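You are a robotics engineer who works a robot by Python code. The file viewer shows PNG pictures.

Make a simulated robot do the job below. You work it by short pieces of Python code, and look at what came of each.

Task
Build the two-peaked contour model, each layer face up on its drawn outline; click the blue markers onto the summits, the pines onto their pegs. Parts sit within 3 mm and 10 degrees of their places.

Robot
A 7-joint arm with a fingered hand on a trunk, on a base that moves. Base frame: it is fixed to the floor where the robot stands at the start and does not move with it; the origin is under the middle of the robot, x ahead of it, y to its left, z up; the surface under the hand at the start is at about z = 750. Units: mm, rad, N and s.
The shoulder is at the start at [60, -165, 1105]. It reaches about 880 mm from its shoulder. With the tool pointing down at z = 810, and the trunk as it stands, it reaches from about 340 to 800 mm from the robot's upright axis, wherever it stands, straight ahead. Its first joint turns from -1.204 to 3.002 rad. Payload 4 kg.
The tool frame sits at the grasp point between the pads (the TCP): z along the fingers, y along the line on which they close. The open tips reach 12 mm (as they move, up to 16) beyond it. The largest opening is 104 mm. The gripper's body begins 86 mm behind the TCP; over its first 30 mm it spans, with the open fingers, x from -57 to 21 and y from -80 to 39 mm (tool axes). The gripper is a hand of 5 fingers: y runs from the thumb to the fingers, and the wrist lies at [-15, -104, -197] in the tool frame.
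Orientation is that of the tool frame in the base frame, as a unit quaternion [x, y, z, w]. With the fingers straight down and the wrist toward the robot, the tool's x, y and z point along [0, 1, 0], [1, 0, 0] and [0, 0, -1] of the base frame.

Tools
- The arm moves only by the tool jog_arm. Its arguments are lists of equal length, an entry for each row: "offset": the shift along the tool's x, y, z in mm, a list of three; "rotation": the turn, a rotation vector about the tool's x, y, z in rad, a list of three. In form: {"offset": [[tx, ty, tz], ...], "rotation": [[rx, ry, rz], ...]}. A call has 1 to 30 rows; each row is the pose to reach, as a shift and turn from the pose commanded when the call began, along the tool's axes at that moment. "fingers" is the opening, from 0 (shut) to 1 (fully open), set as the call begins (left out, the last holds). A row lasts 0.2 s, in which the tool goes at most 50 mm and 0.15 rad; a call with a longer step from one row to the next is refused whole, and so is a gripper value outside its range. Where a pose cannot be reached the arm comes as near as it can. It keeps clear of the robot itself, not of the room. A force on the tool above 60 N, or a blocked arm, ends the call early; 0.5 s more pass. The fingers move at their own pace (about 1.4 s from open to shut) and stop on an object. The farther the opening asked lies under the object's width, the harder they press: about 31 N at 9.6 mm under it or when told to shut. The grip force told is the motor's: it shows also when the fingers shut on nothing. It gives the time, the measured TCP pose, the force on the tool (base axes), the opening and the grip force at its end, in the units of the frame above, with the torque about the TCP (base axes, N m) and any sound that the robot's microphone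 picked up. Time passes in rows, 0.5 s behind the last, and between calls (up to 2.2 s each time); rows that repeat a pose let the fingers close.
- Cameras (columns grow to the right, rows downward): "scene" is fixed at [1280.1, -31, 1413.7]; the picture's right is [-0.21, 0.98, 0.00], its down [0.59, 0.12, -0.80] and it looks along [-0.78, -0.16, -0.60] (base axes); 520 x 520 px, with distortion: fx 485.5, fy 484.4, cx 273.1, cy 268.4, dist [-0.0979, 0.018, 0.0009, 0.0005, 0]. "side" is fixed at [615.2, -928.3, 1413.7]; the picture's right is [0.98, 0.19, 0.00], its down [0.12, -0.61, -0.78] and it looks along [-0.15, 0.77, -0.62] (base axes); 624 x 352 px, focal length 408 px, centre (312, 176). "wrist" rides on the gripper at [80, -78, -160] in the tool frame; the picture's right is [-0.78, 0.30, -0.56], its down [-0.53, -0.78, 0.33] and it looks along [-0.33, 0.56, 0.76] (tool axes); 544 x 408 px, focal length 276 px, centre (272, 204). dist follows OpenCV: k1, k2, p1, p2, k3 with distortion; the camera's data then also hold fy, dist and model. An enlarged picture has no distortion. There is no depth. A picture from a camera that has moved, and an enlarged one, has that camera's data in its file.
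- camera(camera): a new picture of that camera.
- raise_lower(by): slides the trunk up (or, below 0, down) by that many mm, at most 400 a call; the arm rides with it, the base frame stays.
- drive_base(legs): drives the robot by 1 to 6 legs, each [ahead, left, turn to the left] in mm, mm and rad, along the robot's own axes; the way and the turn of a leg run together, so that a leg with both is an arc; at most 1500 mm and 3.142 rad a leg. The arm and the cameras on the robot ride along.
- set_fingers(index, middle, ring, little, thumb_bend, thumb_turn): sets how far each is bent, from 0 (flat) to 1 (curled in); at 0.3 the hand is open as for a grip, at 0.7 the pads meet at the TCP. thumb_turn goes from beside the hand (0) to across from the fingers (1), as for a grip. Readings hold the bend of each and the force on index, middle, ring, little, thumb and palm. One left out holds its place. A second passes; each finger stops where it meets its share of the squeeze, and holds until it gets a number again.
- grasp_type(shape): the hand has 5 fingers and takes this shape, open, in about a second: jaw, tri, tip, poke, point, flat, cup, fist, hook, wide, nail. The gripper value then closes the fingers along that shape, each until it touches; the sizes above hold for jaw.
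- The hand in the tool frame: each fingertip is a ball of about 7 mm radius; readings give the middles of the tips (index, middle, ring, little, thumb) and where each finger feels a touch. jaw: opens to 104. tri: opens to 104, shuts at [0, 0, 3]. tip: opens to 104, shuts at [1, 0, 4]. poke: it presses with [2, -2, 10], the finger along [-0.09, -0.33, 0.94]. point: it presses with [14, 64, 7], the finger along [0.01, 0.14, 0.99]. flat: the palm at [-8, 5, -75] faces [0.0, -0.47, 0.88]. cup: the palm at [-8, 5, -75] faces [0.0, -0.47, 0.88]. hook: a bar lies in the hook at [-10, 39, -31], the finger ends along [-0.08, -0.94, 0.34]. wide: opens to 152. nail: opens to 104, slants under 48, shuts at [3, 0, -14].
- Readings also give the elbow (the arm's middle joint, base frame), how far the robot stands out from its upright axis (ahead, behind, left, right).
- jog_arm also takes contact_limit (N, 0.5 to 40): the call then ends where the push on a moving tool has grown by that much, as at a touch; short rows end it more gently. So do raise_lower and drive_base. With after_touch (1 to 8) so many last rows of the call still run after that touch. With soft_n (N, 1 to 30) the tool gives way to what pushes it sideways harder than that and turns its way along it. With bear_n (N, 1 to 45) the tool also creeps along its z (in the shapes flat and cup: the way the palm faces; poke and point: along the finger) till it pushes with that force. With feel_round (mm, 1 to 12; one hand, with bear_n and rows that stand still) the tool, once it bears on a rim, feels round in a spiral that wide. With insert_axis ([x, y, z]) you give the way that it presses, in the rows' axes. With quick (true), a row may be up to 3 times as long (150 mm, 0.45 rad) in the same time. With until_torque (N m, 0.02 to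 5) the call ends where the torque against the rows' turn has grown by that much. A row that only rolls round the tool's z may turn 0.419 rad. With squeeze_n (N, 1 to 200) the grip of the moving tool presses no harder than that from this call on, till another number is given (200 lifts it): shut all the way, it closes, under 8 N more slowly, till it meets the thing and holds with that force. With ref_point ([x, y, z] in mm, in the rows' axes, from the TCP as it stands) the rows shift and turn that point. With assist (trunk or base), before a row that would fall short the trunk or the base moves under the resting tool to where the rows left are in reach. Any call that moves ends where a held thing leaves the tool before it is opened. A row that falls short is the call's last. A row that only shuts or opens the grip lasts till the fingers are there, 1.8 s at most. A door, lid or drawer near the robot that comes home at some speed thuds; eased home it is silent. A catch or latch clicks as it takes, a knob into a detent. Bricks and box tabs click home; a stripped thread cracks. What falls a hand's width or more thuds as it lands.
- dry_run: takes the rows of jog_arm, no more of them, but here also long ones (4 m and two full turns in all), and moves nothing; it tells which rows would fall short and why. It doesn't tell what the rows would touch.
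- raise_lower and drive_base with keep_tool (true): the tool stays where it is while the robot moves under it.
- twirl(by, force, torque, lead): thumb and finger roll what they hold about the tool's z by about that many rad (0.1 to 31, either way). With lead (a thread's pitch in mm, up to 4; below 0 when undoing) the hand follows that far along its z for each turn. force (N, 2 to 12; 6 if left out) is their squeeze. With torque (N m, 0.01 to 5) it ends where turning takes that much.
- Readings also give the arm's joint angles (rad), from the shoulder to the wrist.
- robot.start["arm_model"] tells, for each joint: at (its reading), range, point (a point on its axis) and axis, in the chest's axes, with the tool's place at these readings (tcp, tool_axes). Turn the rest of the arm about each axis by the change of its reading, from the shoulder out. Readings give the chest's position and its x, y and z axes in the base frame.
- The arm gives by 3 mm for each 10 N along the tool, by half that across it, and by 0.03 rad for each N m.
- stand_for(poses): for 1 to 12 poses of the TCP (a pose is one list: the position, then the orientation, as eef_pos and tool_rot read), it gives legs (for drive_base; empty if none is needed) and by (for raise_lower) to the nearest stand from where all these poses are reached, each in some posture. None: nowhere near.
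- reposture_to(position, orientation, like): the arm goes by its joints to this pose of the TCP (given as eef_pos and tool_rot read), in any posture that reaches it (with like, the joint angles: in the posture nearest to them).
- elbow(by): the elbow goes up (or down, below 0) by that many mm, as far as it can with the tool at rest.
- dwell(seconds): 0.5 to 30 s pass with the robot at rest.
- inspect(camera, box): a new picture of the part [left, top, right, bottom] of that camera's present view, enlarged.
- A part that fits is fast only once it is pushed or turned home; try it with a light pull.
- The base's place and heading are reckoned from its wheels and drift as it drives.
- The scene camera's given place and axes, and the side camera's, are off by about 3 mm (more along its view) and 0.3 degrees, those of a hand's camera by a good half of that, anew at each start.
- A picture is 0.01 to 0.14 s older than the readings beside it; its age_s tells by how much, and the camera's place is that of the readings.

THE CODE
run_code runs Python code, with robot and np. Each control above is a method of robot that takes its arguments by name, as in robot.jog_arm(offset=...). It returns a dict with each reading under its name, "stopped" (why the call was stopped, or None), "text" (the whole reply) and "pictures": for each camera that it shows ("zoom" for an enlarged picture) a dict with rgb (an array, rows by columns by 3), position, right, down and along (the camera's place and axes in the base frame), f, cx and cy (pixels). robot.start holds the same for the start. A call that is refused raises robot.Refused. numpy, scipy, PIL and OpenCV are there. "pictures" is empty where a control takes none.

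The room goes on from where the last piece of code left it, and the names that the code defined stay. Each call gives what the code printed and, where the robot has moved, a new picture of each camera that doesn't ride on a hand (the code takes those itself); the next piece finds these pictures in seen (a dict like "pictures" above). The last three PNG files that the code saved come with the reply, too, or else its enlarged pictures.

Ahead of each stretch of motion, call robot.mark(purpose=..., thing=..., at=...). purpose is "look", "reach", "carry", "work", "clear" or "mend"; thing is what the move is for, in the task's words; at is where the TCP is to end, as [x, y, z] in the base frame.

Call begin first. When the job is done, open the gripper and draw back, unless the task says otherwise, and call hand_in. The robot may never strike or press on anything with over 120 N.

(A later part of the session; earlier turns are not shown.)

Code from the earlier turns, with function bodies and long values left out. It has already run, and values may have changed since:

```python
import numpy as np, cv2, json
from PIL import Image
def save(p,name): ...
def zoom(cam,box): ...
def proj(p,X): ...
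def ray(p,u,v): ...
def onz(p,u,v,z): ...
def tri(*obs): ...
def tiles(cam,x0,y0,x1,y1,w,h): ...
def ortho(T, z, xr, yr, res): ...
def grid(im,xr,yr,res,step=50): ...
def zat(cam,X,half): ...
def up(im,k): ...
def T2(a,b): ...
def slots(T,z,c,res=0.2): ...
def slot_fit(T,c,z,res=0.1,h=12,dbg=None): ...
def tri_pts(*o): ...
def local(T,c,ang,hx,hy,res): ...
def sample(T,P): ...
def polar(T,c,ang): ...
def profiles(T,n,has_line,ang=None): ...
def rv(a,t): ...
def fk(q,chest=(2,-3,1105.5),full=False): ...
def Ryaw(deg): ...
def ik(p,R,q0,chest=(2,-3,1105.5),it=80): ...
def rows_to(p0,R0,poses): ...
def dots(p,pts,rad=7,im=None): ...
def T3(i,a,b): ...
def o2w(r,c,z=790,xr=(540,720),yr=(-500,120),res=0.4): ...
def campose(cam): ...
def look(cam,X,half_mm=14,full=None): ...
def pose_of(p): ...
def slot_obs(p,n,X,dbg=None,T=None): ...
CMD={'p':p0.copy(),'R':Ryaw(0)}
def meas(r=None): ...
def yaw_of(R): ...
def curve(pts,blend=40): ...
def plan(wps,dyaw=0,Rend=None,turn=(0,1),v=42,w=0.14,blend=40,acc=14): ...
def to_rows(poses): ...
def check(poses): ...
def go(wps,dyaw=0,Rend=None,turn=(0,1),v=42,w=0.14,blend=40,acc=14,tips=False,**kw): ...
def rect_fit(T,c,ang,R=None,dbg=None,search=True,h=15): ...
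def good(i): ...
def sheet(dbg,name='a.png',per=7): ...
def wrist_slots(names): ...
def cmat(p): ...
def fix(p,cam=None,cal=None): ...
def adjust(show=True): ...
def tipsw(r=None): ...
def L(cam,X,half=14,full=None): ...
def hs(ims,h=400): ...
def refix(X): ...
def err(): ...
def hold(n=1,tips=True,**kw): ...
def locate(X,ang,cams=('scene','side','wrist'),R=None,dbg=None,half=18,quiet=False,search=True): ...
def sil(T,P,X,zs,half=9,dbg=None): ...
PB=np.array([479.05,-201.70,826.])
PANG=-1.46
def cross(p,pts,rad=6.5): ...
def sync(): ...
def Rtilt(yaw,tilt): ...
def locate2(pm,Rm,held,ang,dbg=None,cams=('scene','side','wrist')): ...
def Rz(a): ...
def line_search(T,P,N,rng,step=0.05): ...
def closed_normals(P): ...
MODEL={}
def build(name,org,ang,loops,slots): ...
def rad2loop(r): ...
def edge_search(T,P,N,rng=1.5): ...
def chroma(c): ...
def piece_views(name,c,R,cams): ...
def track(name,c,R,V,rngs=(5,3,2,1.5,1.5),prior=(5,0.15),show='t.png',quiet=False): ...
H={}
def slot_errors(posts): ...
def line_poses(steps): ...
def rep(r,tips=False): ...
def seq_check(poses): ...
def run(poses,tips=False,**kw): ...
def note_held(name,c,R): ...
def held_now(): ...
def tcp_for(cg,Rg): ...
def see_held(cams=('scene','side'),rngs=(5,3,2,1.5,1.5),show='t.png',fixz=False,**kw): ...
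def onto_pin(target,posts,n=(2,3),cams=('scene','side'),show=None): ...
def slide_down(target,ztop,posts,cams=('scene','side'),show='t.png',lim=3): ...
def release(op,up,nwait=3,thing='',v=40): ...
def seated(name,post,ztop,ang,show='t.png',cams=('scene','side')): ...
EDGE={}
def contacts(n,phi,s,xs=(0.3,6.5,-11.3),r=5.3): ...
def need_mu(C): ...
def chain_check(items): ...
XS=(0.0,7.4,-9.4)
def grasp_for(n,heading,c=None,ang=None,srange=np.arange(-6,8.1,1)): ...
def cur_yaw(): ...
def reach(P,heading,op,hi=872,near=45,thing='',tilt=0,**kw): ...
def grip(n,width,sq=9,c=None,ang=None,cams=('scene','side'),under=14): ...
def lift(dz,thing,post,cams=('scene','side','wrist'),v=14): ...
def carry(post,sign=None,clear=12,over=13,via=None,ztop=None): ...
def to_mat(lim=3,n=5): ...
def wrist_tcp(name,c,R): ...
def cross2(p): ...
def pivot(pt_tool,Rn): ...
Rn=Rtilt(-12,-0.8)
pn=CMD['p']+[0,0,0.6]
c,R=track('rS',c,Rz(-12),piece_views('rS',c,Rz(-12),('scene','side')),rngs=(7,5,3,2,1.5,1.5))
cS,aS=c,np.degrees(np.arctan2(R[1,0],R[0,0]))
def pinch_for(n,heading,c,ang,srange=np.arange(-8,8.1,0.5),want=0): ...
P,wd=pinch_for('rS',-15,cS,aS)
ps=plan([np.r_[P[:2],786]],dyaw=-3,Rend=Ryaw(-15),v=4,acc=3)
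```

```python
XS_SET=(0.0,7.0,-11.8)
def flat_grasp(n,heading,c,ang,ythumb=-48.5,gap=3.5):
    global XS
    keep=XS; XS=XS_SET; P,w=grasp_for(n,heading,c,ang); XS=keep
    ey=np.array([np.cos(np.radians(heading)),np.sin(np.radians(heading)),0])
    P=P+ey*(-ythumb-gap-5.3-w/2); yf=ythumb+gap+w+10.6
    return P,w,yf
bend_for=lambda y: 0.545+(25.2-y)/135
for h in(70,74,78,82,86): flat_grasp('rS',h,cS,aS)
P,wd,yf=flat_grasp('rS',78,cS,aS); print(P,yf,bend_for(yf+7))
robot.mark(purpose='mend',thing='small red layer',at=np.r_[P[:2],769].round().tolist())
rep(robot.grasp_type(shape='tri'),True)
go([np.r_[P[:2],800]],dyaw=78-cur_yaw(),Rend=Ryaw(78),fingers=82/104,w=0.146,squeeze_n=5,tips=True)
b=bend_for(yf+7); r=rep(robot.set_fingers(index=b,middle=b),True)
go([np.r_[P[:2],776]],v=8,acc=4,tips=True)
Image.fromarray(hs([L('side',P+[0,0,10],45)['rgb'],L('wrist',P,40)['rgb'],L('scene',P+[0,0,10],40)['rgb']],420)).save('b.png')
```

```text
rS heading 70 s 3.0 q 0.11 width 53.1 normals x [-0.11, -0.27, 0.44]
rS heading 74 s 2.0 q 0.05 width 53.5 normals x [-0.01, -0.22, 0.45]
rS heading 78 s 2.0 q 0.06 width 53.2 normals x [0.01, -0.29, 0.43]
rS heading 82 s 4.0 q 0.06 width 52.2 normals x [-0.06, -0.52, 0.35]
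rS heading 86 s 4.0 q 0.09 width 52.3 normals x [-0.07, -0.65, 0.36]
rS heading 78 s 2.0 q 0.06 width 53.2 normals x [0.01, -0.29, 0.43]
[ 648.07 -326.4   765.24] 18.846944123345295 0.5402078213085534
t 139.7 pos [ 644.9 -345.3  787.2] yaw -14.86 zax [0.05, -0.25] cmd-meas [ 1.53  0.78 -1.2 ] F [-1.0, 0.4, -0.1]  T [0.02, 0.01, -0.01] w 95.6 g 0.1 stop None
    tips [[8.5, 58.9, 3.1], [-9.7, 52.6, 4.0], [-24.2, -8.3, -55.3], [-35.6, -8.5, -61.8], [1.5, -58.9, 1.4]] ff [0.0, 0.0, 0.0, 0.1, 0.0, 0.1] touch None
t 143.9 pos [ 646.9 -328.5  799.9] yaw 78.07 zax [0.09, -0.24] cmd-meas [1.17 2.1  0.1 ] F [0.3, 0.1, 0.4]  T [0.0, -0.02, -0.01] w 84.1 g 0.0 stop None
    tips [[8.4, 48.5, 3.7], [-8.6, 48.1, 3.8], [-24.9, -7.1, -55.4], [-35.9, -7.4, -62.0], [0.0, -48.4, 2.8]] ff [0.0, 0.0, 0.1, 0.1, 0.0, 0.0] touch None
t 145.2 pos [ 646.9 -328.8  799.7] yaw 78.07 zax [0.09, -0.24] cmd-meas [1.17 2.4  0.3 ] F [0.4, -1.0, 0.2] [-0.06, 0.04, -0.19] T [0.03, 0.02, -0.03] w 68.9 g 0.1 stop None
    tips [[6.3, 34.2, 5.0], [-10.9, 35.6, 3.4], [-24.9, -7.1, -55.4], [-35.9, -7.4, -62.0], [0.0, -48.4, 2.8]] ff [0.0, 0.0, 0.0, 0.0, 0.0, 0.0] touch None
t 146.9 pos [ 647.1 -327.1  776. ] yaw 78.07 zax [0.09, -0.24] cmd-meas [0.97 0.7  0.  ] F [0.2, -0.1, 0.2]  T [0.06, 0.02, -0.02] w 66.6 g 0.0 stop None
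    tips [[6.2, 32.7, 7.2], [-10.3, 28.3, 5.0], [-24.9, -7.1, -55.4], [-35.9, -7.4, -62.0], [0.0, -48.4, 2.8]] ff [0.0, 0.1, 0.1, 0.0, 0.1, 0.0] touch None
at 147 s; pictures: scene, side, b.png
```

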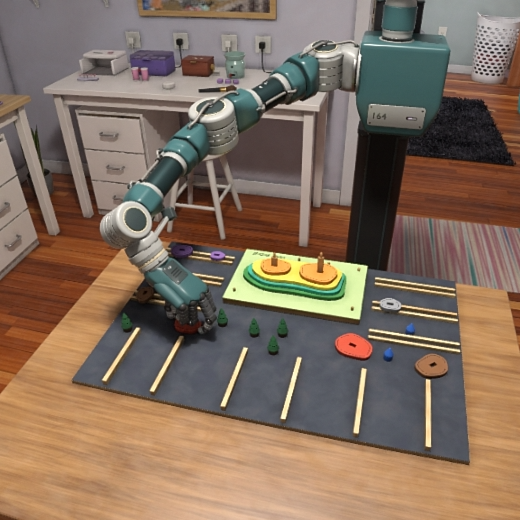

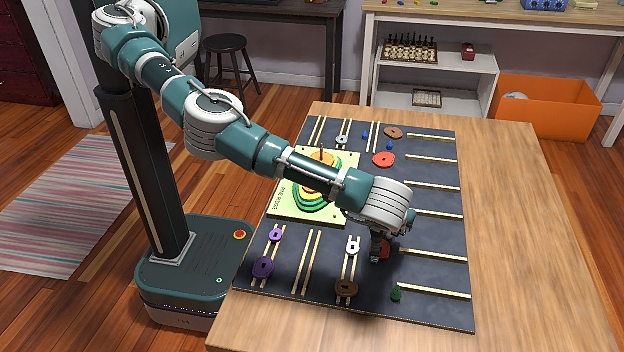

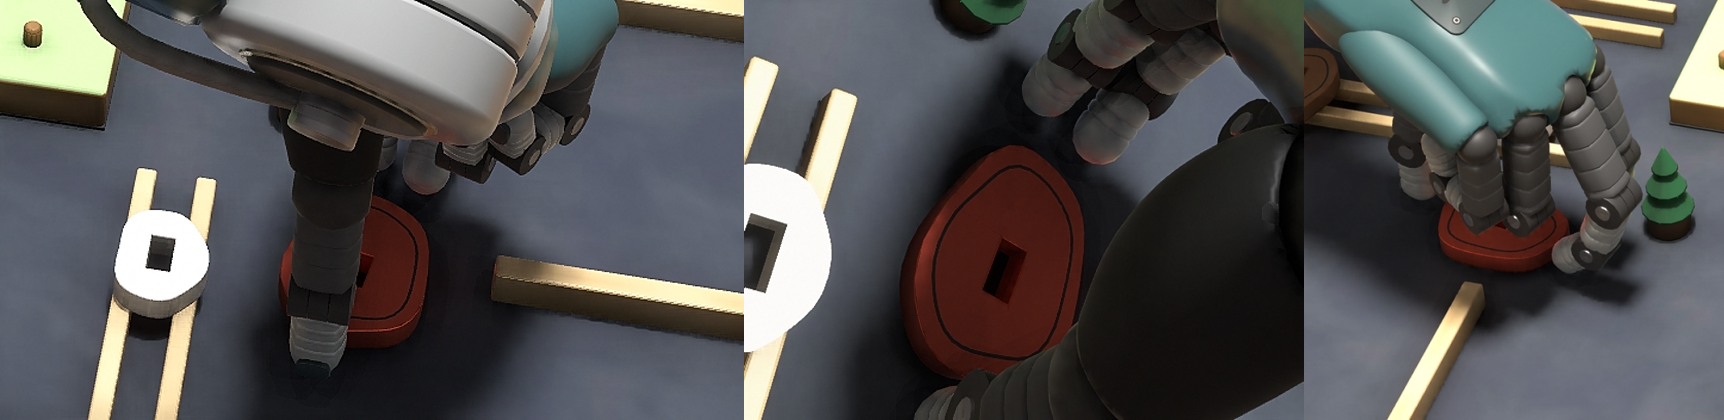

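```python
run(line_poses([(CMD['p']+[0,0,-2.5],Rtilt(78,-1.3),1)]))
pxy=CMD['p'][:2].copy()
hold(4,bear_n=3.5); CMD['p'][:2]=pxy
r=rep(robot.set_fingers(index=0.76,middle=0.76),True); print(r['bend'])
r=rep(robot.dwell(seconds=0.8),True); print(r['bend'])
note_held('rS',cS,Rz(aS)); c,R=see_held(cams=('scene','side'),rngs=(5,3,2,1.5,1.5),show=None)
Image.fromarray(hs([L('wrist',c,40)['rgb'],L('scene',c+[0,0,10],40)['rgb']],480)).save('b.png')
```

```text
t 147.6 pos [ 646.6 -328.6  772.7] yaw 77.94 zax [0.23, 1.13] cmd-meas [1.47 2.2  0.8 ] F [0.0, 0.5, 0.4]  T [0.0, 0.01, 0.01] w 66.6 g 0.1 stop None
t 148.6 pos [ 646.4 -326.1  771.4] yaw 77.83 zax [0.48, 1.22] cmd-meas [ 0.9  1.3 -1. ] F [0.4, -1.3, 3.3] [0.01, -0.38, 1.77] T [0.11, 0.02, -0.04] w 65.9 g 2.1 stop None
    tips [[6.2, 32.7, 7.2], [-10.3, 28.3, 5.0], [-24.9, -7.1, -55.4], [-35.9, -7.4, -62.0], [0.0, -48.4, 2.8]] ff [4.2, 0.0, 0.0, 0.0, 0.0, 0.0] touch [[10.4, 34.5, 13.7], None, None, None, None]
t 149.9 pos [ 646.2 -326.2  771.3] yaw 77.83 zax [0.48, 1.22] cmd-meas [ 1.87 -0.2  -0.9 ] F [0.7, -1.1, 3.2] [-0.07, -0.72, 4.1] T [0.09, 0.04, -0.01] w 66.2 g 2.5 stop None
    tips [[6.3, 31.3, 4.8], [-11.6, 15.7, 2.0], [-24.9, -7.1, -55.4], [-35.9, -7.4, -62.0], [0.0, -48.4, 2.8]] ff [3.8, 0.1, 0.0, 0.1, 0.2, 0.0] touch [[10.0, 33.8, 12.9], None, None, None, None]
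[0.5, 0.65, 0.95, 0.96, 0.37, 0.98]
t 150.7 pos [ 646.2 -326.1  771.3] yaw 77.83 zax [0.48, 1.22] cmd-meas [ 1.87 -0.3  -0.9 ] F [-0.5, 0.4, 3.2] [0.3, -0.52, 4.04] T [0.1, -0.02, 0.04] w 67.0 g 2.2 stop None
    tips [[6.3, 31.3, 4.8], [-11.4, 12.3, -0.5], [-24.9, -7.1, -55.4], [-35.9, -7.4, -62.0], [0.0, -50.2, 3.3]] ff [3.2, 1.1, 0.1, 0.0, 1.1, 0.0] touch [[10.2, 34.3, 13.4], [-9.1, 7.4, 4.4], None, None, [0.4, -43.3, 2.8]]
[0.5, 0.7, 0.95, 0.96, 0.38, 0.98]
rS at [ 644.45 -345.59  765.14] yaw -13.07 normal(deg) [-0.09  0.17] moved [-2.55 -4.55 -0.1 ] {'scene': (40, 40, 0.04), 'side': (79, 80, 0.06)}
at 151 s; pictures: scene, side, b.png
```

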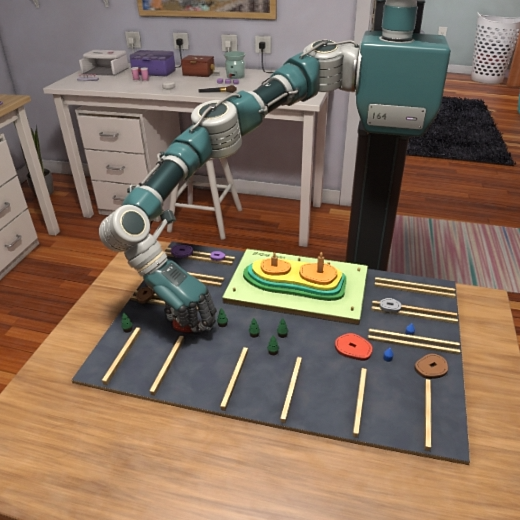

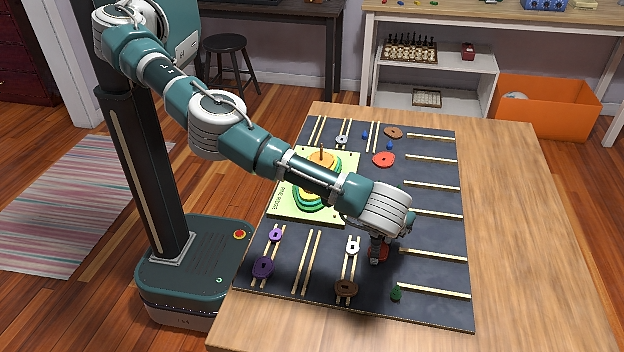

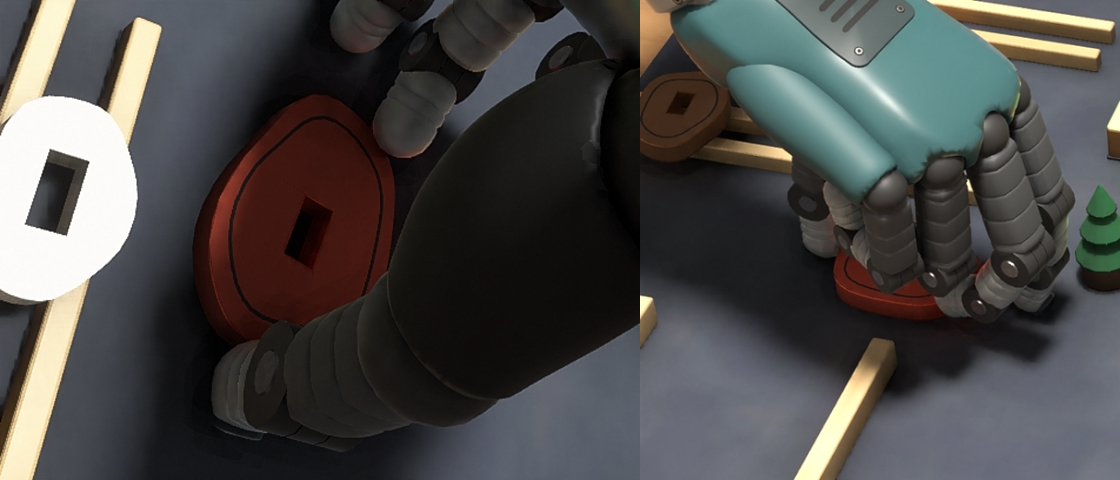

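```python
robot.mark(purpose='mend',thing='small red layer',at=np.r_[CMD['p'][:2],769].round().tolist())
run([(CMD['p']+[0,0,1.5],CMD['R'])]+line_poses([(CMD['p']+[0,0,16],CMD['R'],3)]),fingers=0.85,tips=True)
rep(robot.grasp_type(shape='tip'),True)
c=H['cw']; c,R=track('rS',c,H['Rw'],piece_views('rS',c,H['Rw'],('scene','side')),show=None); cS,aS=c,np.degrees(np.arctan2(R[1,0],R[0,0]))
for h in range(66,104,4): pinch_for('rS',h,cS,aS,want=2)
```

```text
t 152.0 pos [ 645.  -328.   786.2] yaw 77.94 zax [0.35, 1.12] cmd-meas [3.07 1.6  0.2 ] F [-0.5, -0.5, 0.0]  T [0.0, -0.02, 0.04] w 90.6 g 0.1 stop None
    tips [[7.4, 51.6, 3.3], [-9.1, 50.5, 3.8], [-24.9, -7.1, -55.4], [-35.9, -7.4, -62.0], [0.0, -58.5, 2.2]] ff [0.0, 0.0, 0.1, 0.0, 0.1, 0.1] touch None
t 152.9 pos [ 645.5 -327.2  785.6] yaw 77.94 zax [0.35, 1.12] cmd-meas [2.57 0.8  0.8 ] F [-0.1, 0.6, -0.1]  T [-0.03, -0.02, 0.0] w 93.0 g 0.1 stop None
    tips [[-0.1, 59.2, 2.2], [-8.9, -3.8, -43.0], [-24.9, -7.1, -55.4], [-35.9, -7.4, -62.0], [0.1, -60.5, 2.6]] ff [0.1, 0.0, 0.0, 0.1, 0.1, 0.0] touch None
rS at [ 644.23 -345.74  765.09] yaw -13.31 normal(deg) [-0.17  0.02] moved [-0.22 -0.15 -0.06] {'scene': (102, 108, 0.05), 'side': (74, 75, 0.05)}
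rS heading 66 s 2.0 width 53.6 normals [-0.06, 0.07] centre of mass off the pinch line -1.8 slot at tool y -1.9
rS heading 70 s 2.5 width 53.8 normals [-0.04, 0.03] centre of mass off the pinch line -2.4 slot at tool y -2.1
rS heading 74 s 3.0 width 54.1 normals [-0.05, 0.01] centre of mass off the pinch line -3.0 slot at tool y -2.3
rS heading 78 s 3.0 width 54.2 normals [-0.01, -0.01] centre of mass off the pinch line -3.2 slot at tool y -2.5
rS heading 82 s 2.0 width 54.2 normals [0.05, -0.01] centre of mass off the pinch line -2.3 slot at tool y -2.6
rS heading 86 s 1.5 width 54.0 normals [0.08, -0.02] centre of mass off the pinch line -1.9 slot at tool y -2.8
rS heading 90 s 1.5 width 53.5 normals [0.1, -0.12] centre of mass off the pinch line -2.0 slot at tool y -2.9
rS heading 94 s -1.0 width 53.0 normals [0.06, -0.04] centre of mass off the pinch line 0.3 slot at tool y -3.2
rS heading 98 s -1.5 width 52.7 normals [0.08, -0.09] centre of mass off the pinch line 0.7 slot at tool y -3.1
rS heading 102 s -3.5 width 52.3 normals [0.07, -0.05] centre of mass off the pinch line 2.6 slot at tool y -3.1
at 153 s; pictures: scene, side, 441_zoom.png, 442_zoom.png
```

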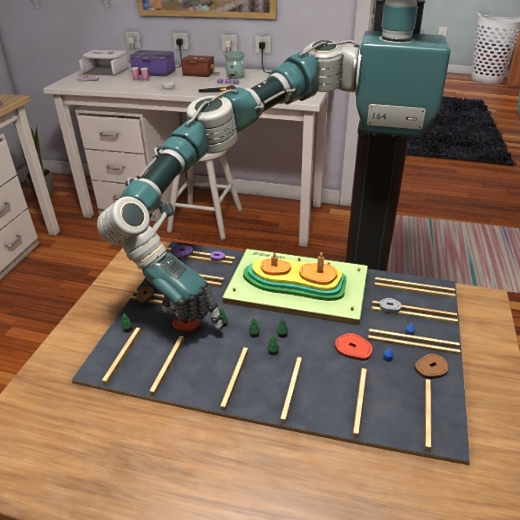

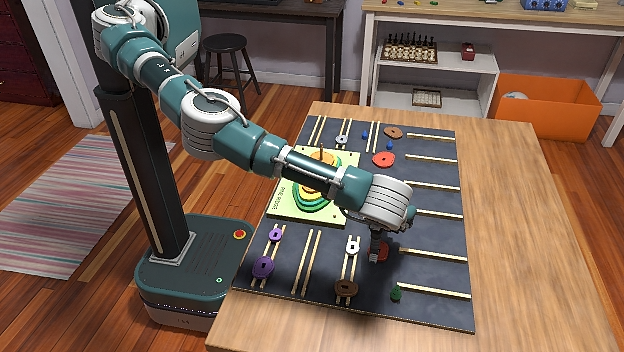

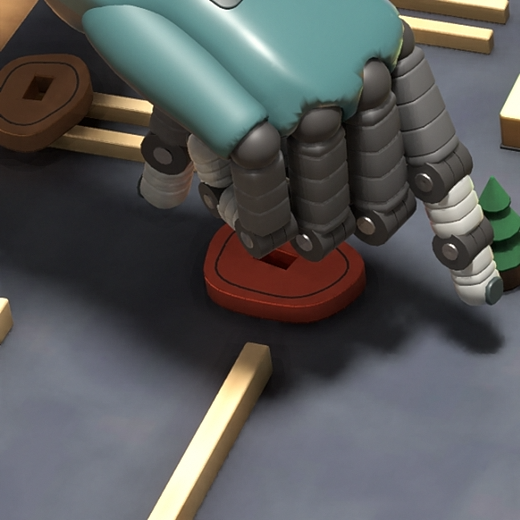

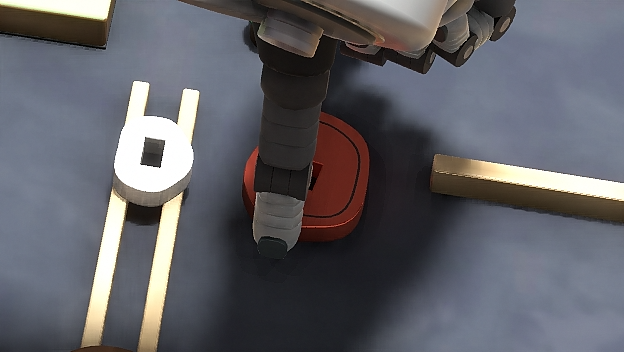

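```python
def eyv(h): return np.array([np.cos(np.radians(h)),np.sin(np.radians(h)),0])
P,wd=pinch_for('rS',82,cS,aS,want=2); P=P-eyv(82)*(42-7-1.5-wd/2)
robot.mark(purpose='mend',thing='small red layer',at=np.r_[P[:2],768].round().tolist())
go([np.r_[P[:2],783],np.r_[P[:2],771.5]],dyaw=82-cur_yaw(),Rend=Rtilt(82,1.5),v=7,acc=4,blend=5,turn=(0,0.7),fingers=70/104,squeeze_n=4,tips=True)
pxy=CMD['p'][:2].copy(); hold(4,bear_n=2.5); CMD['p'][:2]=pxy
Image.fromarray(hs([L('wrist',cS,40)['rgb'],L('scene',cS+[0,0,10],40)['rgb']],480)).save('b.png')
```

```text
rS heading 82 s 2.0 width 54.2 normals [0.05, -0.01] centre of mass off the pinch line -2.3 slot at tool y -2.6
t 155.0 pos [ 640.7 -350.5  771.6] yaw 81.62 zax [0.01, -1.38] cmd-meas [ 1.03  1.32 -0.1 ] F [1.0, -1.0, 1.1]  T [0.14, -0.02, 0.01] w 72.1 g 0.0 stop None
    tips [[-0.2, 42.1, 3.4], [-9.6, -4.1, -47.2], [-24.9, -7.1, -55.4], [-37.2, -7.8, -60.9], [-0.6, -43.6, 3.1]] ff [2.0, 0.0, 0.0, 0.1, 0.1, 0.0] touch [[3.9, 46.1, 12.0], None, None, None, None]
t 156.0 pos [ 640.6 -350.3  771.5] yaw 81.62 zax [0.02, -1.27] cmd-meas [ 0.9  1.3 -1. ] F [1.0, -1.2, 3.1] [0.07, -0.75, 2.48] T [0.13, 0.0, -0.01] w 71.8 g 0.1 stop None
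    tips [[-0.4, 41.3, 4.2], [-9.6, -4.1, -47.2], [-24.9, -7.1, -55.4], [-37.2, -7.8, -60.9], [-0.6, -43.6, 3.1]] ff [2.7, 0.0, 0.0, 0.0, 0.0, 0.0] touch [[3.2, 46.1, 11.6], None, None, None, None]
at 156 s; pictures: scene, side, b.png
```

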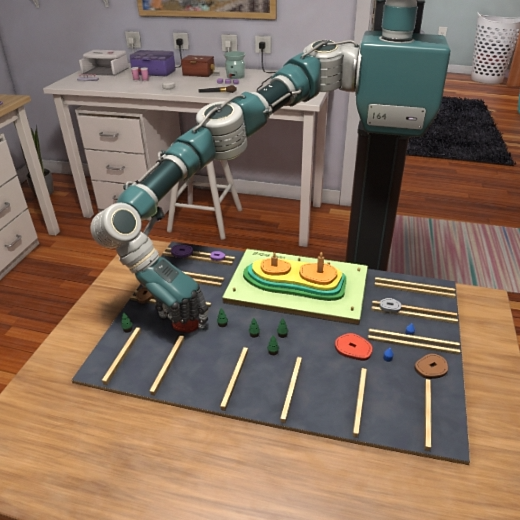

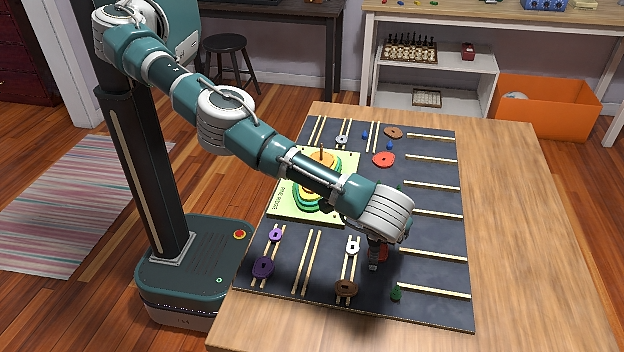

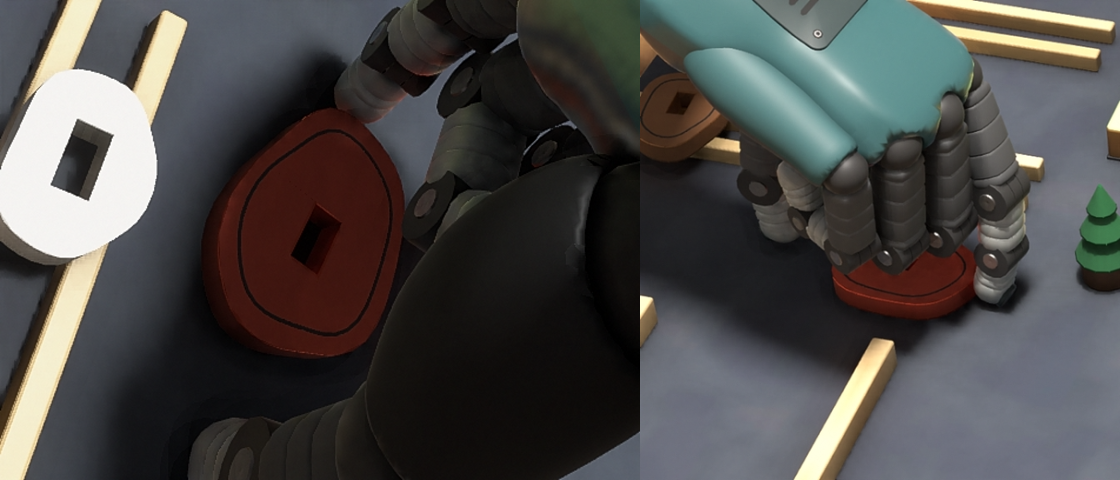

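```python
Rn=Rtilt(82,-0.4); pn=pivot([0,46,11.8],Rn)
run(line_poses([(pn,Rn,2)]),tips=True)
r=rep(robot.set_fingers(thumb_bend=0.72),True); print(r['bend'])
r=rep(robot.dwell(seconds=0.6),True); print(r['bend'])
note_held('rS',cS,Rz(aS)); c,R=see_held(cams=('scene','side'),rngs=(5,3,2,1.5,1.5),show=None)
Image.fromarray(hs([L('wrist',cS,40)['rgb'],L('scene',cS+[0,0,10],40)['rgb']],480)).save('b.png')
```

```text
t 156.9 pos [ 639.7 -350.5  769.9] yaw 81.63 zax [0.25, 0.33] cmd-meas [ 1.97  0.92 -0.92] F [0.5, -0.7, 4.5]  T [-0.16, 0.01, 0.0] w 71.8 g 4.1 stop None
    tips [[-0.4, 41.3, 4.2], [-8.8, -4.0, -48.4], [-24.9, -7.3, -55.9], [-35.9, -8.2, -62.5], [-1.2, -44.5, 2.6]] ff [0.5, 0.1, 0.0, 0.0, 3.6, 0.1] touch [[3.3, 46.5, 11.7], None, None, None, [2.6, -50.3, 11.6]]
t 158.1 pos [ 640.7 -350.3  770.5] yaw 81.62 zax [0.14, 0.33] cmd-meas [ 0.97  0.72 -1.52] F [-0.5, -1.3, 5.0] [-0.15, -1.13, 4.41] T [-0.2, 0.09, -0.02] w 62.7 g 2.8 stop None
    tips [[0.4, 37.3, 4.2], [-9.8, -4.3, -50.7], [-24.6, -7.4, -57.4], [-36.6, -7.8, -64.6], [-0.4, -41.4, 3.3]] ff [0.0, 0.0, 0.0, 0.1, 4.9, 0.1] touch [None, None, None, None, [3.6, -46.3, 12.5]]
[0.46, 0.95, 0.97, 0.98, 0.42, 1.0]
t 158.7 pos [ 640.8 -350.4  770.4] yaw 81.85 zax [0.12, 0.11] cmd-meas [ 0.87  0.82 -1.42] F [-0.5, -1.5, 5.0] [0.19, -1.2, 5.0] T [-0.25, 0.07, -0.02] w 63.0 g 2.9 stop None
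    tips [[0.4, 37.3, 4.2], [-9.8, -4.3, -50.7], [-24.6, -7.4, -57.4], [-36.6, -7.8, -64.6], [-0.2, -40.3, 3.5]] ff [0.0, 0.0, 0.1, 0.0, 4.9, 0.1] touch [None, None, None, None, [3.0, -45.1, 12.1]]
[0.46, 0.95, 0.97, 0.98, 0.42, 1.0]
rS at [ 643.79 -350.34  765.05] yaw -13.20 normal(deg) [-0.35 -0.01] moved [-0.44 -4.6  -0.04] {'scene': (66, 69, 0.05), 'side': (66, 68, 0.06)}
at 159 s; pictures: scene, side, b.png
```

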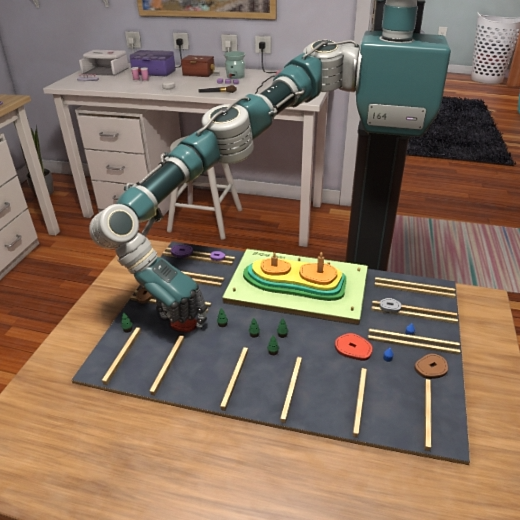

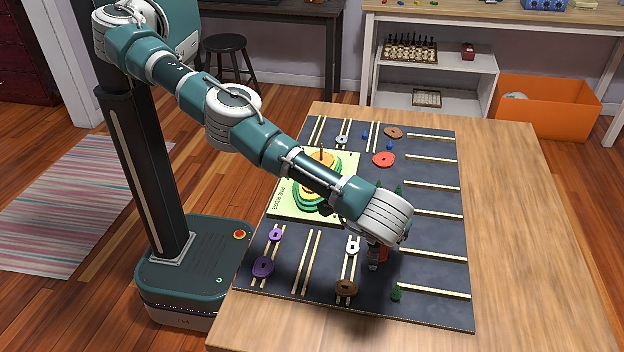

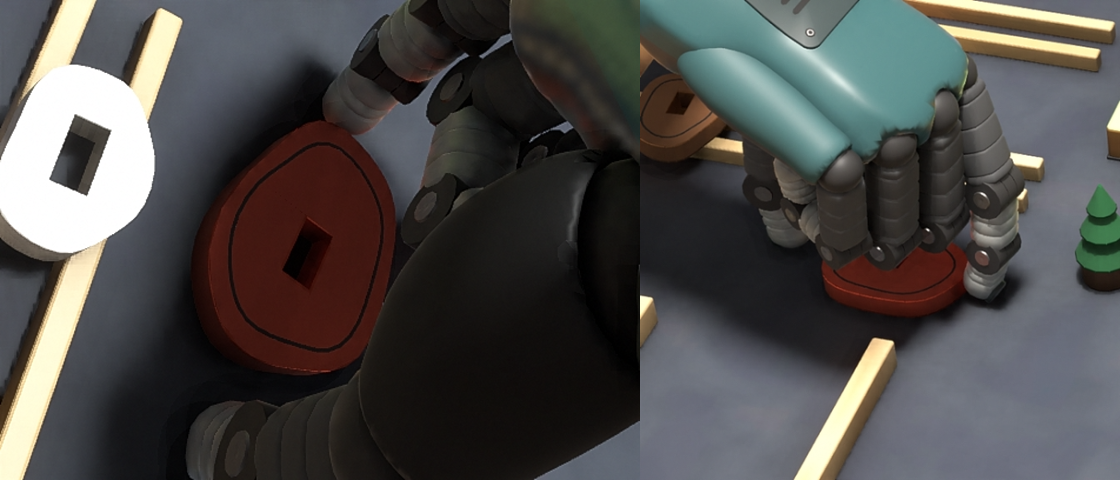

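```python
Rn=Rtilt(82,0.9); pn=pivot([0,42,11.8],Rn)+[0,0,0.2]
run(line_poses([(pn,Rn,2)]),tips=True)
r=rep(robot.set_fingers(thumb_bend=0.72),True); print(r['bend'])
r=rep(robot.dwell(seconds=0.6),True); print(r['bend'])
note_held('rS',H['cw'],H['Rw']); c,R=see_held(cams=('scene','side'),rngs=(5,3,2,1.5,1.5),show=None)
Image.fromarray(hs([L('wrist',cS,40)['rgb'],L('scene',cS+[0,0,10],40)['rgb']],480)).save('b.png')
```

```text
t 159.6 pos [ 640.7 -350.1  771. ] yaw 81.97 zax [0.07, -0.58] cmd-meas [ 1.01  0.78 -0.87] F [0.2, -0.7, 4.0]  T [0.11, -0.01, -0.02] w 59.5 g 1.6 stop None
    tips [[0.5, 35.7, 4.0], [-9.8, -4.3, -50.7], [-24.6, -7.4, -57.4], [-36.6, -7.8, -64.6], [-0.2, -37.7, 4.5]] ff [3.2, 0.0, 0.0, 0.0, 0.0, 0.0] touch [[2.9, 40.4, 12.2], None, None, None, None]
t 160.7 pos [ 640.6 -349.9  772.3] yaw 81.97 zax [0.07, -0.69] cmd-meas [ 1.11  0.58 -2.17] F [0.8, -2.0, 4.3] [-0.09, -0.77, 3.71] T [-0.08, 0.02, -0.02] w 51.4 g 3.3 stop None
    tips [[-0.3, 38.0, 3.7], [-9.8, -4.3, -50.7], [-24.6, -7.4, -57.4], [-36.6, -7.8, -64.6], [-0.6, -29.2, 3.8]] ff [2.6, 0.0, 0.1, 0.0, 4.1, 0.0] touch [[1.0, 37.1, 7.2], None, None, None, [1.6, -28.5, 8.8]]
[0.46, 0.95, 0.97, 0.98, 0.58, 1.0]
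t 161.3 pos [ 640.7 -350.1  772.4] yaw 81.97 zax [0.06, -0.81] cmd-meas [ 1.01  0.78 -2.27] F [-0.4, -1.1, 5.6] [-0.06, -2.05, 4.54] T [-0.04, 0.0, 0.01] w 51.7 g 3.4 stop None
    tips [[-0.3, 38.0, 3.7], [-9.8, -4.3, -50.7], [-24.6, -7.4, -57.4], [-36.6, -7.8, -64.6], [0.0, -28.1, 3.9]] ff [2.9, 0.0, 0.0, 0.1, 4.0, 0.0] touch [[0.8, 37.3, 7.7], None, None, None, [2.3, -27.7, 8.5]]
[0.46, 0.95, 0.97, 0.98, 0.59, 1.0]
rS at [ 643.95 -349.59  765.14] yaw -13.81 normal(deg) [-0.39  0.  ] moved [0.16 0.75 0.1 ] {'scene': (70, 72, 0.05), 'side': (64, 65, 0.05)}
at 161 s; pictures: scene, side, b.png
```

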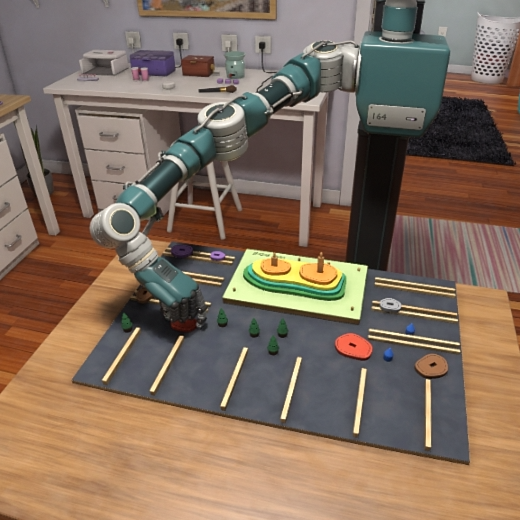

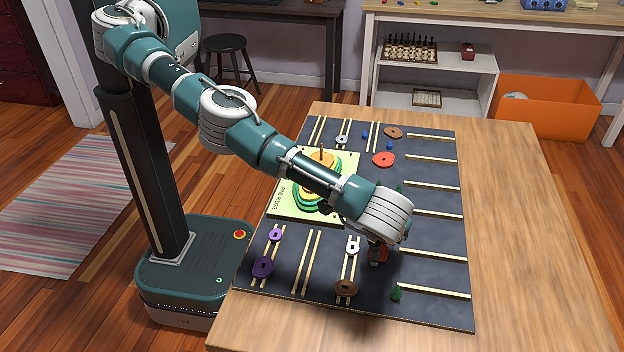

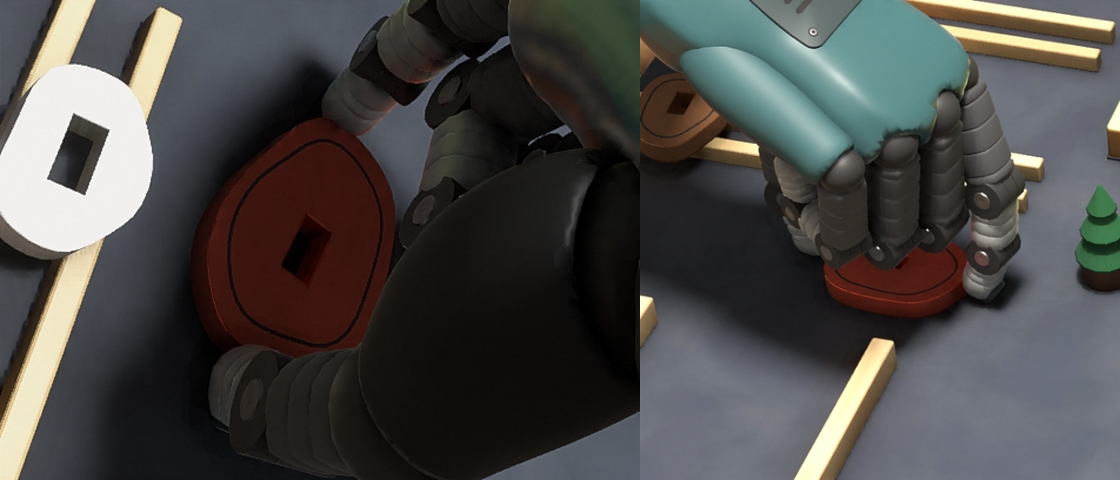

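```python
robot.mark(purpose='carry',thing='small red layer',at=[479,-202,815])
c0=H['cw'].copy()
go([CMD['p']+[0,0,16]],v=5,acc=2,tips=True)
c,R=track('rS',c0+[0,0,14],H['Rw'],piece_views('rS',c0+[0,0,14],H['Rw'],('scene','side')),rngs=(7,5,3,2,1.5,1.5),prior=(5,0.2)); note_held('rS',c,R)
Image.fromarray(hs([L('wrist',c,40)['rgb'],L('scene',c+[0,0,10],40)['rgb']],480)).save('b.png')
```

```text
t 163.6 pos [ 639.7 -350.4  786.4] yaw 81.97 zax [0.17, -0.82] cmd-meas [ 2.01  1.08 -0.27] F [-0.5, -0.1, -0.2]  T [0.0, -0.04, 0.01] w 50.8 g 1.8 stop None
    tips [[-0.8, 38.6, 3.8], [-9.8, -4.3, -50.7], [-24.6, -7.4, -57.4], [-36.6, -7.8, -64.6], [-0.3, -27.1, 4.3]] ff [2.1, 0.0, 0.1, 0.0, 2.1, 0.0] touch [[-1.0, 34.5, 4.4], None, None, None, [-0.3, -20.3, 5.9]]
rS at [ 643.37 -347.03  779.25] yaw -13.69 normal(deg) [-0.49 -0.75] moved [-0.58  2.56  0.11] {'scene': (80, 88, 0.05), 'side': (61, 64, 0.05)}
at 164 s; pictures: scene, side, t.png, b.png
```

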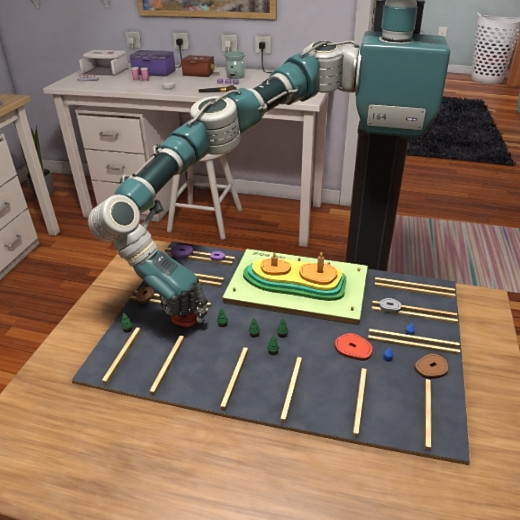

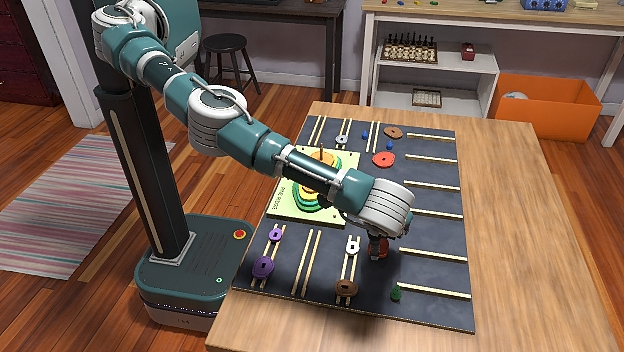

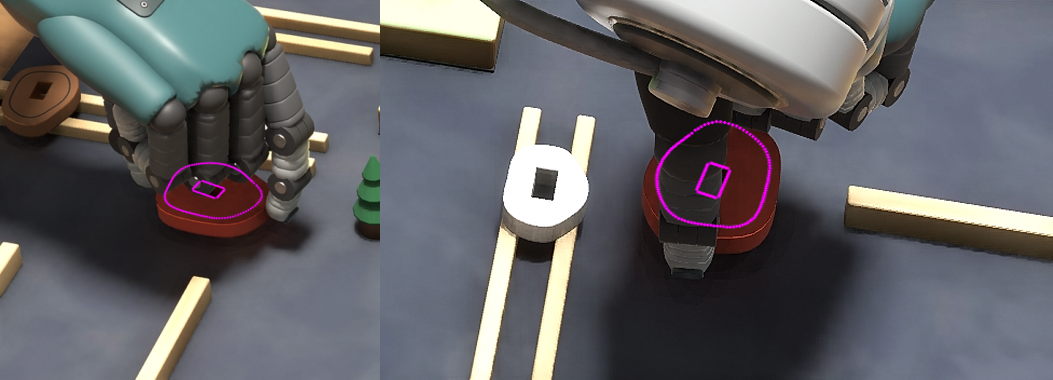

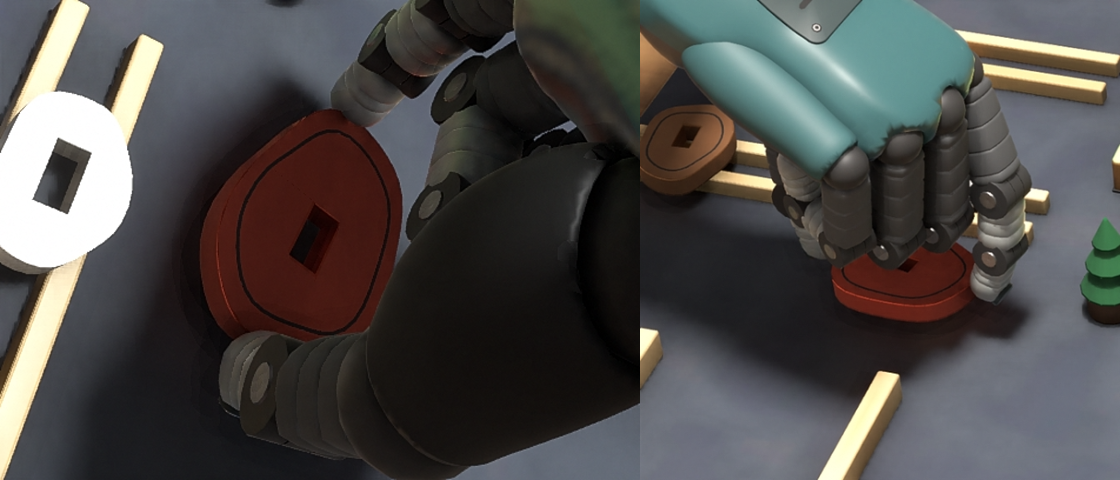

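```python
H['ang']=PANG
def carry(post,sign=None,over=13,via=None,ztop=872,v=36,acc=9,rise=30):
    c,R=held_now(); yaw=np.degrees(np.arctan2(R[1,0],R[0,0])); dy=(H['ang']-yaw+180)%360-180
    if sign is not None and np.sign(dy)!=sign and abs(dy)>90: dy+=360*sign
    pg,Rg=tcp_for(np.array([post[0],post[1],post[2]+12+8+4]),Rz(H['ang']))
    zt=max(pg[2]+over,ztop); d=pg-CMD['p']; d[2]=0; u=d/np.linalg.norm(d)
    wps=[np.r_[CMD['p'][:2]+u[:2]*min(rise,np.linalg.norm(d)*0.2),zt+4]]+([] if via is None else via)+[np.r_[pg[:2],zt],pg]
    ps=plan(wps,dyaw=dy,Rend=Rg,turn=(0,0.96) if abs(dy)>90 else (0.1,0.85),blend=[40]*(len(wps)-2)+[max(8,zt-pg[2]-2)],v=v,w=0.146,acc=acc)
    ck=check(ps); assert 'every row' in ck,ck
    return run(ps,tips=True)
carry(PB,ztop=860,v=26,acc=5,rise=8)
c,R=see_held(rngs=(7,5,3,2,1.5,1.5),show='a.png'); E=np.array(slot_errors([PB]))
assert np.abs(E[:,:2]).max()<6 and E[0,2]>13 and np.abs(np.degrees(R[:2,2])).max()<4
E=onto_pin([PB[0],PB[1],836.5],[PB],show='t.png')
```

```text
t 167.8 pos [ 475.1 -204.6  856.4] yaw 94.13 zax [-0.17, -1.73] cmd-meas [2.85 0.42 0.52] F [0.1, -0.4, 0.2]  T [0.02, -0.01, 0.01] w 50.8 g 2.3 stop None
    tips [[-0.8, 38.6, 3.8], [-9.8, -4.3, -50.7], [-24.6, -7.4, -57.4], [-36.6, -7.8, -64.6], [-0.3, -27.1, 4.3]] ff [2.2, 0.0, 0.0, 0.1, 2.1, 0.0] touch [[-1.0, 34.5, 3.2], None, None, None, [-0.2, -19.7, 6.3]]
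rS at [ 478.06 -201.11  849.31] yaw -1.77 normal(deg) [0.47 0.11] moved [-0.99  0.59 -0.69] {'scene': (133, 148, 0.05), 'side': (83, 83, 0.09)}
   slot underside minus post shoulder [-1.07  0.55 15.31]
   yaw error -0.31
t 169.3 pos [ 474.5 -204.9  843.2] yaw 94.59 zax [0.17, -1.48] cmd-meas [4.39 0.11 0.9 ] F [0.7, 0.3, 0.4]  T [0.0, 0.02, 0.0] w 50.8 g 1.9 stop None
rS at [ 478.7  -201.61  836.76] yaw -1.26 normal(deg) [ 0.05 -0.06] moved [-0.35  0.09  0.26] {'scene': (138, 148, 0.05), 'side': (80, 80, 0.08)}
   slot underside minus post shoulder [-0.36  0.09  2.76]
   yaw error 0.20
at 169 s; pictures: scene, side, a.png, t.png
```

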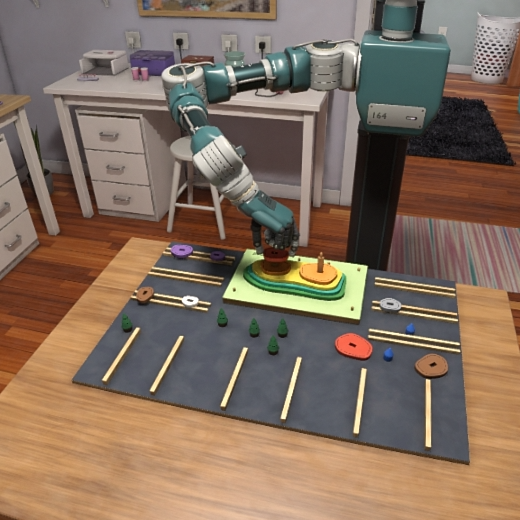

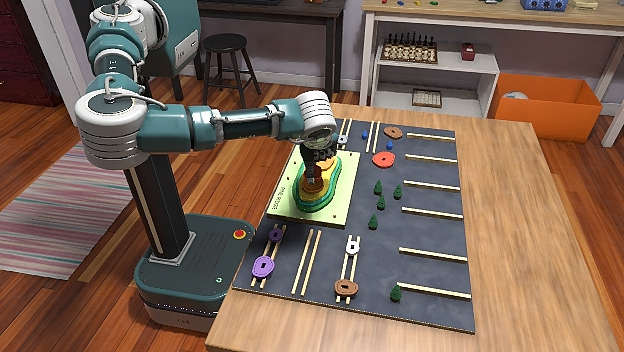

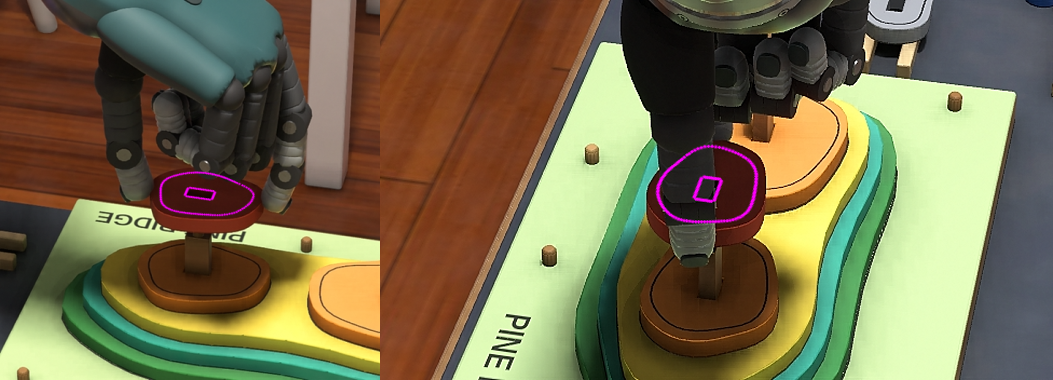

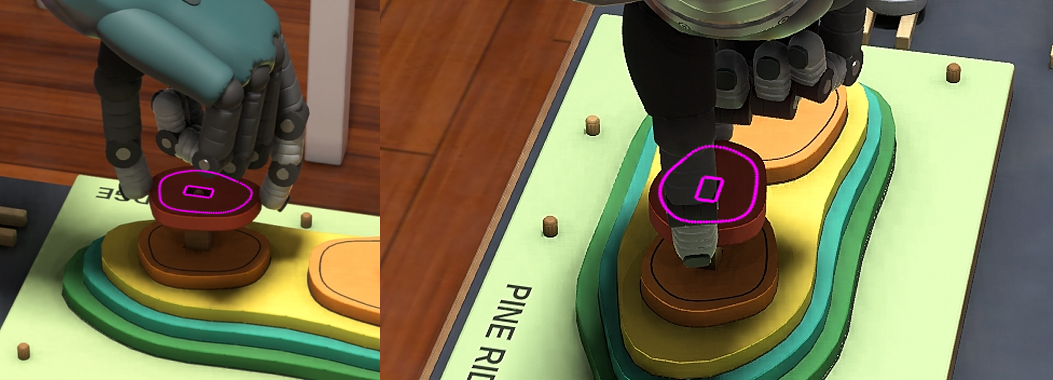

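```python
E=slide_down(PB,813,[PB],show=None,lim=2)
zq=L('scene',CMD['p']+[0,0,25],40); im=zq['rgb'].copy()
for z_ in range(-60,1,10):
    a,b=[proj(zq,CMD['p']+CMD['R']@np.array([-10,y_,z_])) for y_ in(-20,30)]
    cv2.line(im,tuple(int(v) for v in a),tuple(int(v) for v in b),(255,255,0),1); cv2.putText(im,str(z_),tuple(int(v) for v in b),0,0.4,(255,255,0),1)
zw=L('side',CMD['p']+[0,0,25],36); im2=zw['rgb'].copy()
for x_ in range(-20,11,10):
    a,b=[proj(zw,CMD['p']+CMD['R']@np.array([x_,0,z_])) for z_ in(-55,-20)]
    cv2.line(im2,tuple(int(v) for v in a),tuple(int(v) for v in b),(255,255,0),1); cv2.putText(im2,str(x_),tuple(int(v) for v in b),0,0.4,(255,255,0),1)
Image.fromarray(hs([im,im2],520)).save('a.png')
for h in list(range(-110,-75,5))+list(range(60,95,5)): pinch_for('rL',h,MODEL['rL']['org'],MODEL['rL']['ang'],want=-3)
for h in list(range(-55,-25,5))+list(range(110,150,5)): pinch_for('bL',h,MODEL['bL']['org'],MODEL['bL']['ang'],want=-3)
```

```text
t 171.3 pos [ 476.1 -206.2  821.3] yaw 94.01 zax [0.41, -1.93] cmd-meas [ 3.13  1.32 -0.96] F [-0.5, 0.2, 0.8]  T [0.0, 0.0, -0.05] w 50.8 g 2.8 stop None
    tips [[-0.8, 38.6, 3.8], [-9.8, -4.3, -50.7], [-24.6, -7.4, -57.4], [-36.6, -7.8, -64.6], [-0.3, -27.1, 4.3]] ff [2.1, 0.1, 0.2, 0.0, 2.0, 0.0] touch [[-1.2, 34.2, 3.7], None, None, None, [0.0, -20.1, 5.2]]
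rS at [ 479.65 -202.26  813.1 ] yaw -1.86 normal(deg) [-0.11  0.03] moved [ 0.6  -0.56  0.1 ] {'scene': (96, 98, 0.06), 'side': (69, 71, 0.06)}
   slot underside minus post shoulder [  0.63  -0.55 -20.9 ]
   yaw error -0.40
rL heading -110 s 3.5 width 69.5 normals [0.02, -0.02] centre of mass off the pinch line -3.7 slot at tool y 2.9
rL heading -105 s 1.0 width 69.1 normals [0.05, -0.0] centre of mass off the pinch line -0.9 slot at tool y 2.5
rL heading -100 s 0.0 width 68.9 normals [0.06, 0.0] centre of mass off the pinch line 0.3 slot at tool y 2.3
rL heading -95 s -0.5 width 68.6 normals [0.06, 0.02] centre of mass off the pinch line 1.0 slot at tool y 2.1
rL heading -90 s 0.5 width 68.3 normals [0.08, -0.07] centre of mass off the pinch line 0.2 slot at tool y 2.1
rL heading -85 s 0.0 width 67.5 normals [0.12, -0.08] centre of mass off the pinch line 0.9 slot at tool y 1.9
rL heading -80 s 1.5 width 66.6 normals [0.13, -0.13] centre of mass off the pinch line -0.4 slot at tool y 2.0
rL heading 60 s -3.0 width 69.4 normals [-0.03, 0.03] centre of mass off the pinch line 3.6 slot at tool y -3.4
rL heading 65 s -3.0 width 69.6 normals [-0.01, 0.0] centre of mass off the pinch line 3.4 slot at tool y -3.1
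rL heading 70 s -3.5 width 69.5 normals [0.02, -0.02] centre of mass off the pinch line 3.7 slot at tool y -2.9
rL heading 75 s -2.5 width 69.2 normals [0.02, -0.05] centre of mass off the pinch line 2.4 slot at tool y -2.5
rL heading 80 s -3.0 width 68.9 normals [0.06, 0.02] centre of mass off the pinch line 2.7 slot at tool y -2.4
rL heading 85 s -2.0 width 68.6 normals [0.06, -0.01] centre of mass off the pinch line 1.5 slot at tool y -2.2
rL heading 90 s -1.0 width 68.2 normals [0.08, -0.05] centre of mass off the pinch line 0.3 slot at tool y -2.1
bL heading -55 s -3.5 width 60.4 normals [0.04, 0.04] centre of mass off the pinch line 3.8 slot at tool y -2.3
bL heading -50 s -3.0 width 60.3 normals [0.06, 0.0] centre of mass off the pinch line 3.1 slot at tool y -2.1
bL heading -45 s -2.0 width 60.1 normals [0.06, 0.0] centre of mass off the pinch line 1.9 slot at tool y -2.0
bL heading -40 s -1.0 width 60.0 normals [0.05, -0.03] centre of mass off the pinch line 0.8 slot at tool y -1.9
bL heading -35 s 0.0 width 59.7 normals [0.05, -0.06] centre of mass off the pinch line -0.4 slot at tool y -1.8
bL heading -30 s -2.0 width 59.2 normals [0.13, 0.01] centre of mass off the pinch line 1.4 slot at tool y -2.0
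bL heading 110 s 1.5 width 59.8 normals [-0.12, 0.12] centre of mass off the pinch line -2.3 slot at tool y 2.9
bL heading 115 s 2.5 width 60.3 normals [-0.09, 0.03] centre of mass off the pinch line -3.1 slot at tool y 2.6
bL heading 120 s 2.5 width 60.4 normals [-0.01, -0.01] centre of mass off the pinch line -3.0 slot at tool y 2.5
bL heading 125 s 1.0 width 60.4 normals [0.03, 0.04] centre of mass off the pinch line -1.3 slot at tool y 2.3
bL heading 130 s 0.5 width 60.3 normals [0.04, 0.04] centre of mass off the pinch line -0.6 slot at tool y 2.1
bL heading 135 s -0.5 width 60.1 normals [0.05, 0.02] centre of mass off the pinch line 0.6 slot at tool y 1.9
bL heading 140 s -0.5 width 59.9 normals [0.05, -0.0] centre of mass off the pinch line 0.7 slot at tool y 1.8
bL heading 145 s 0.0 width 59.7 normals [0.06, -0.05] centre of mass off the pinch line 0.4 slot at tool y 1.8
at 171 s; pictures: scene, side, a.png
```

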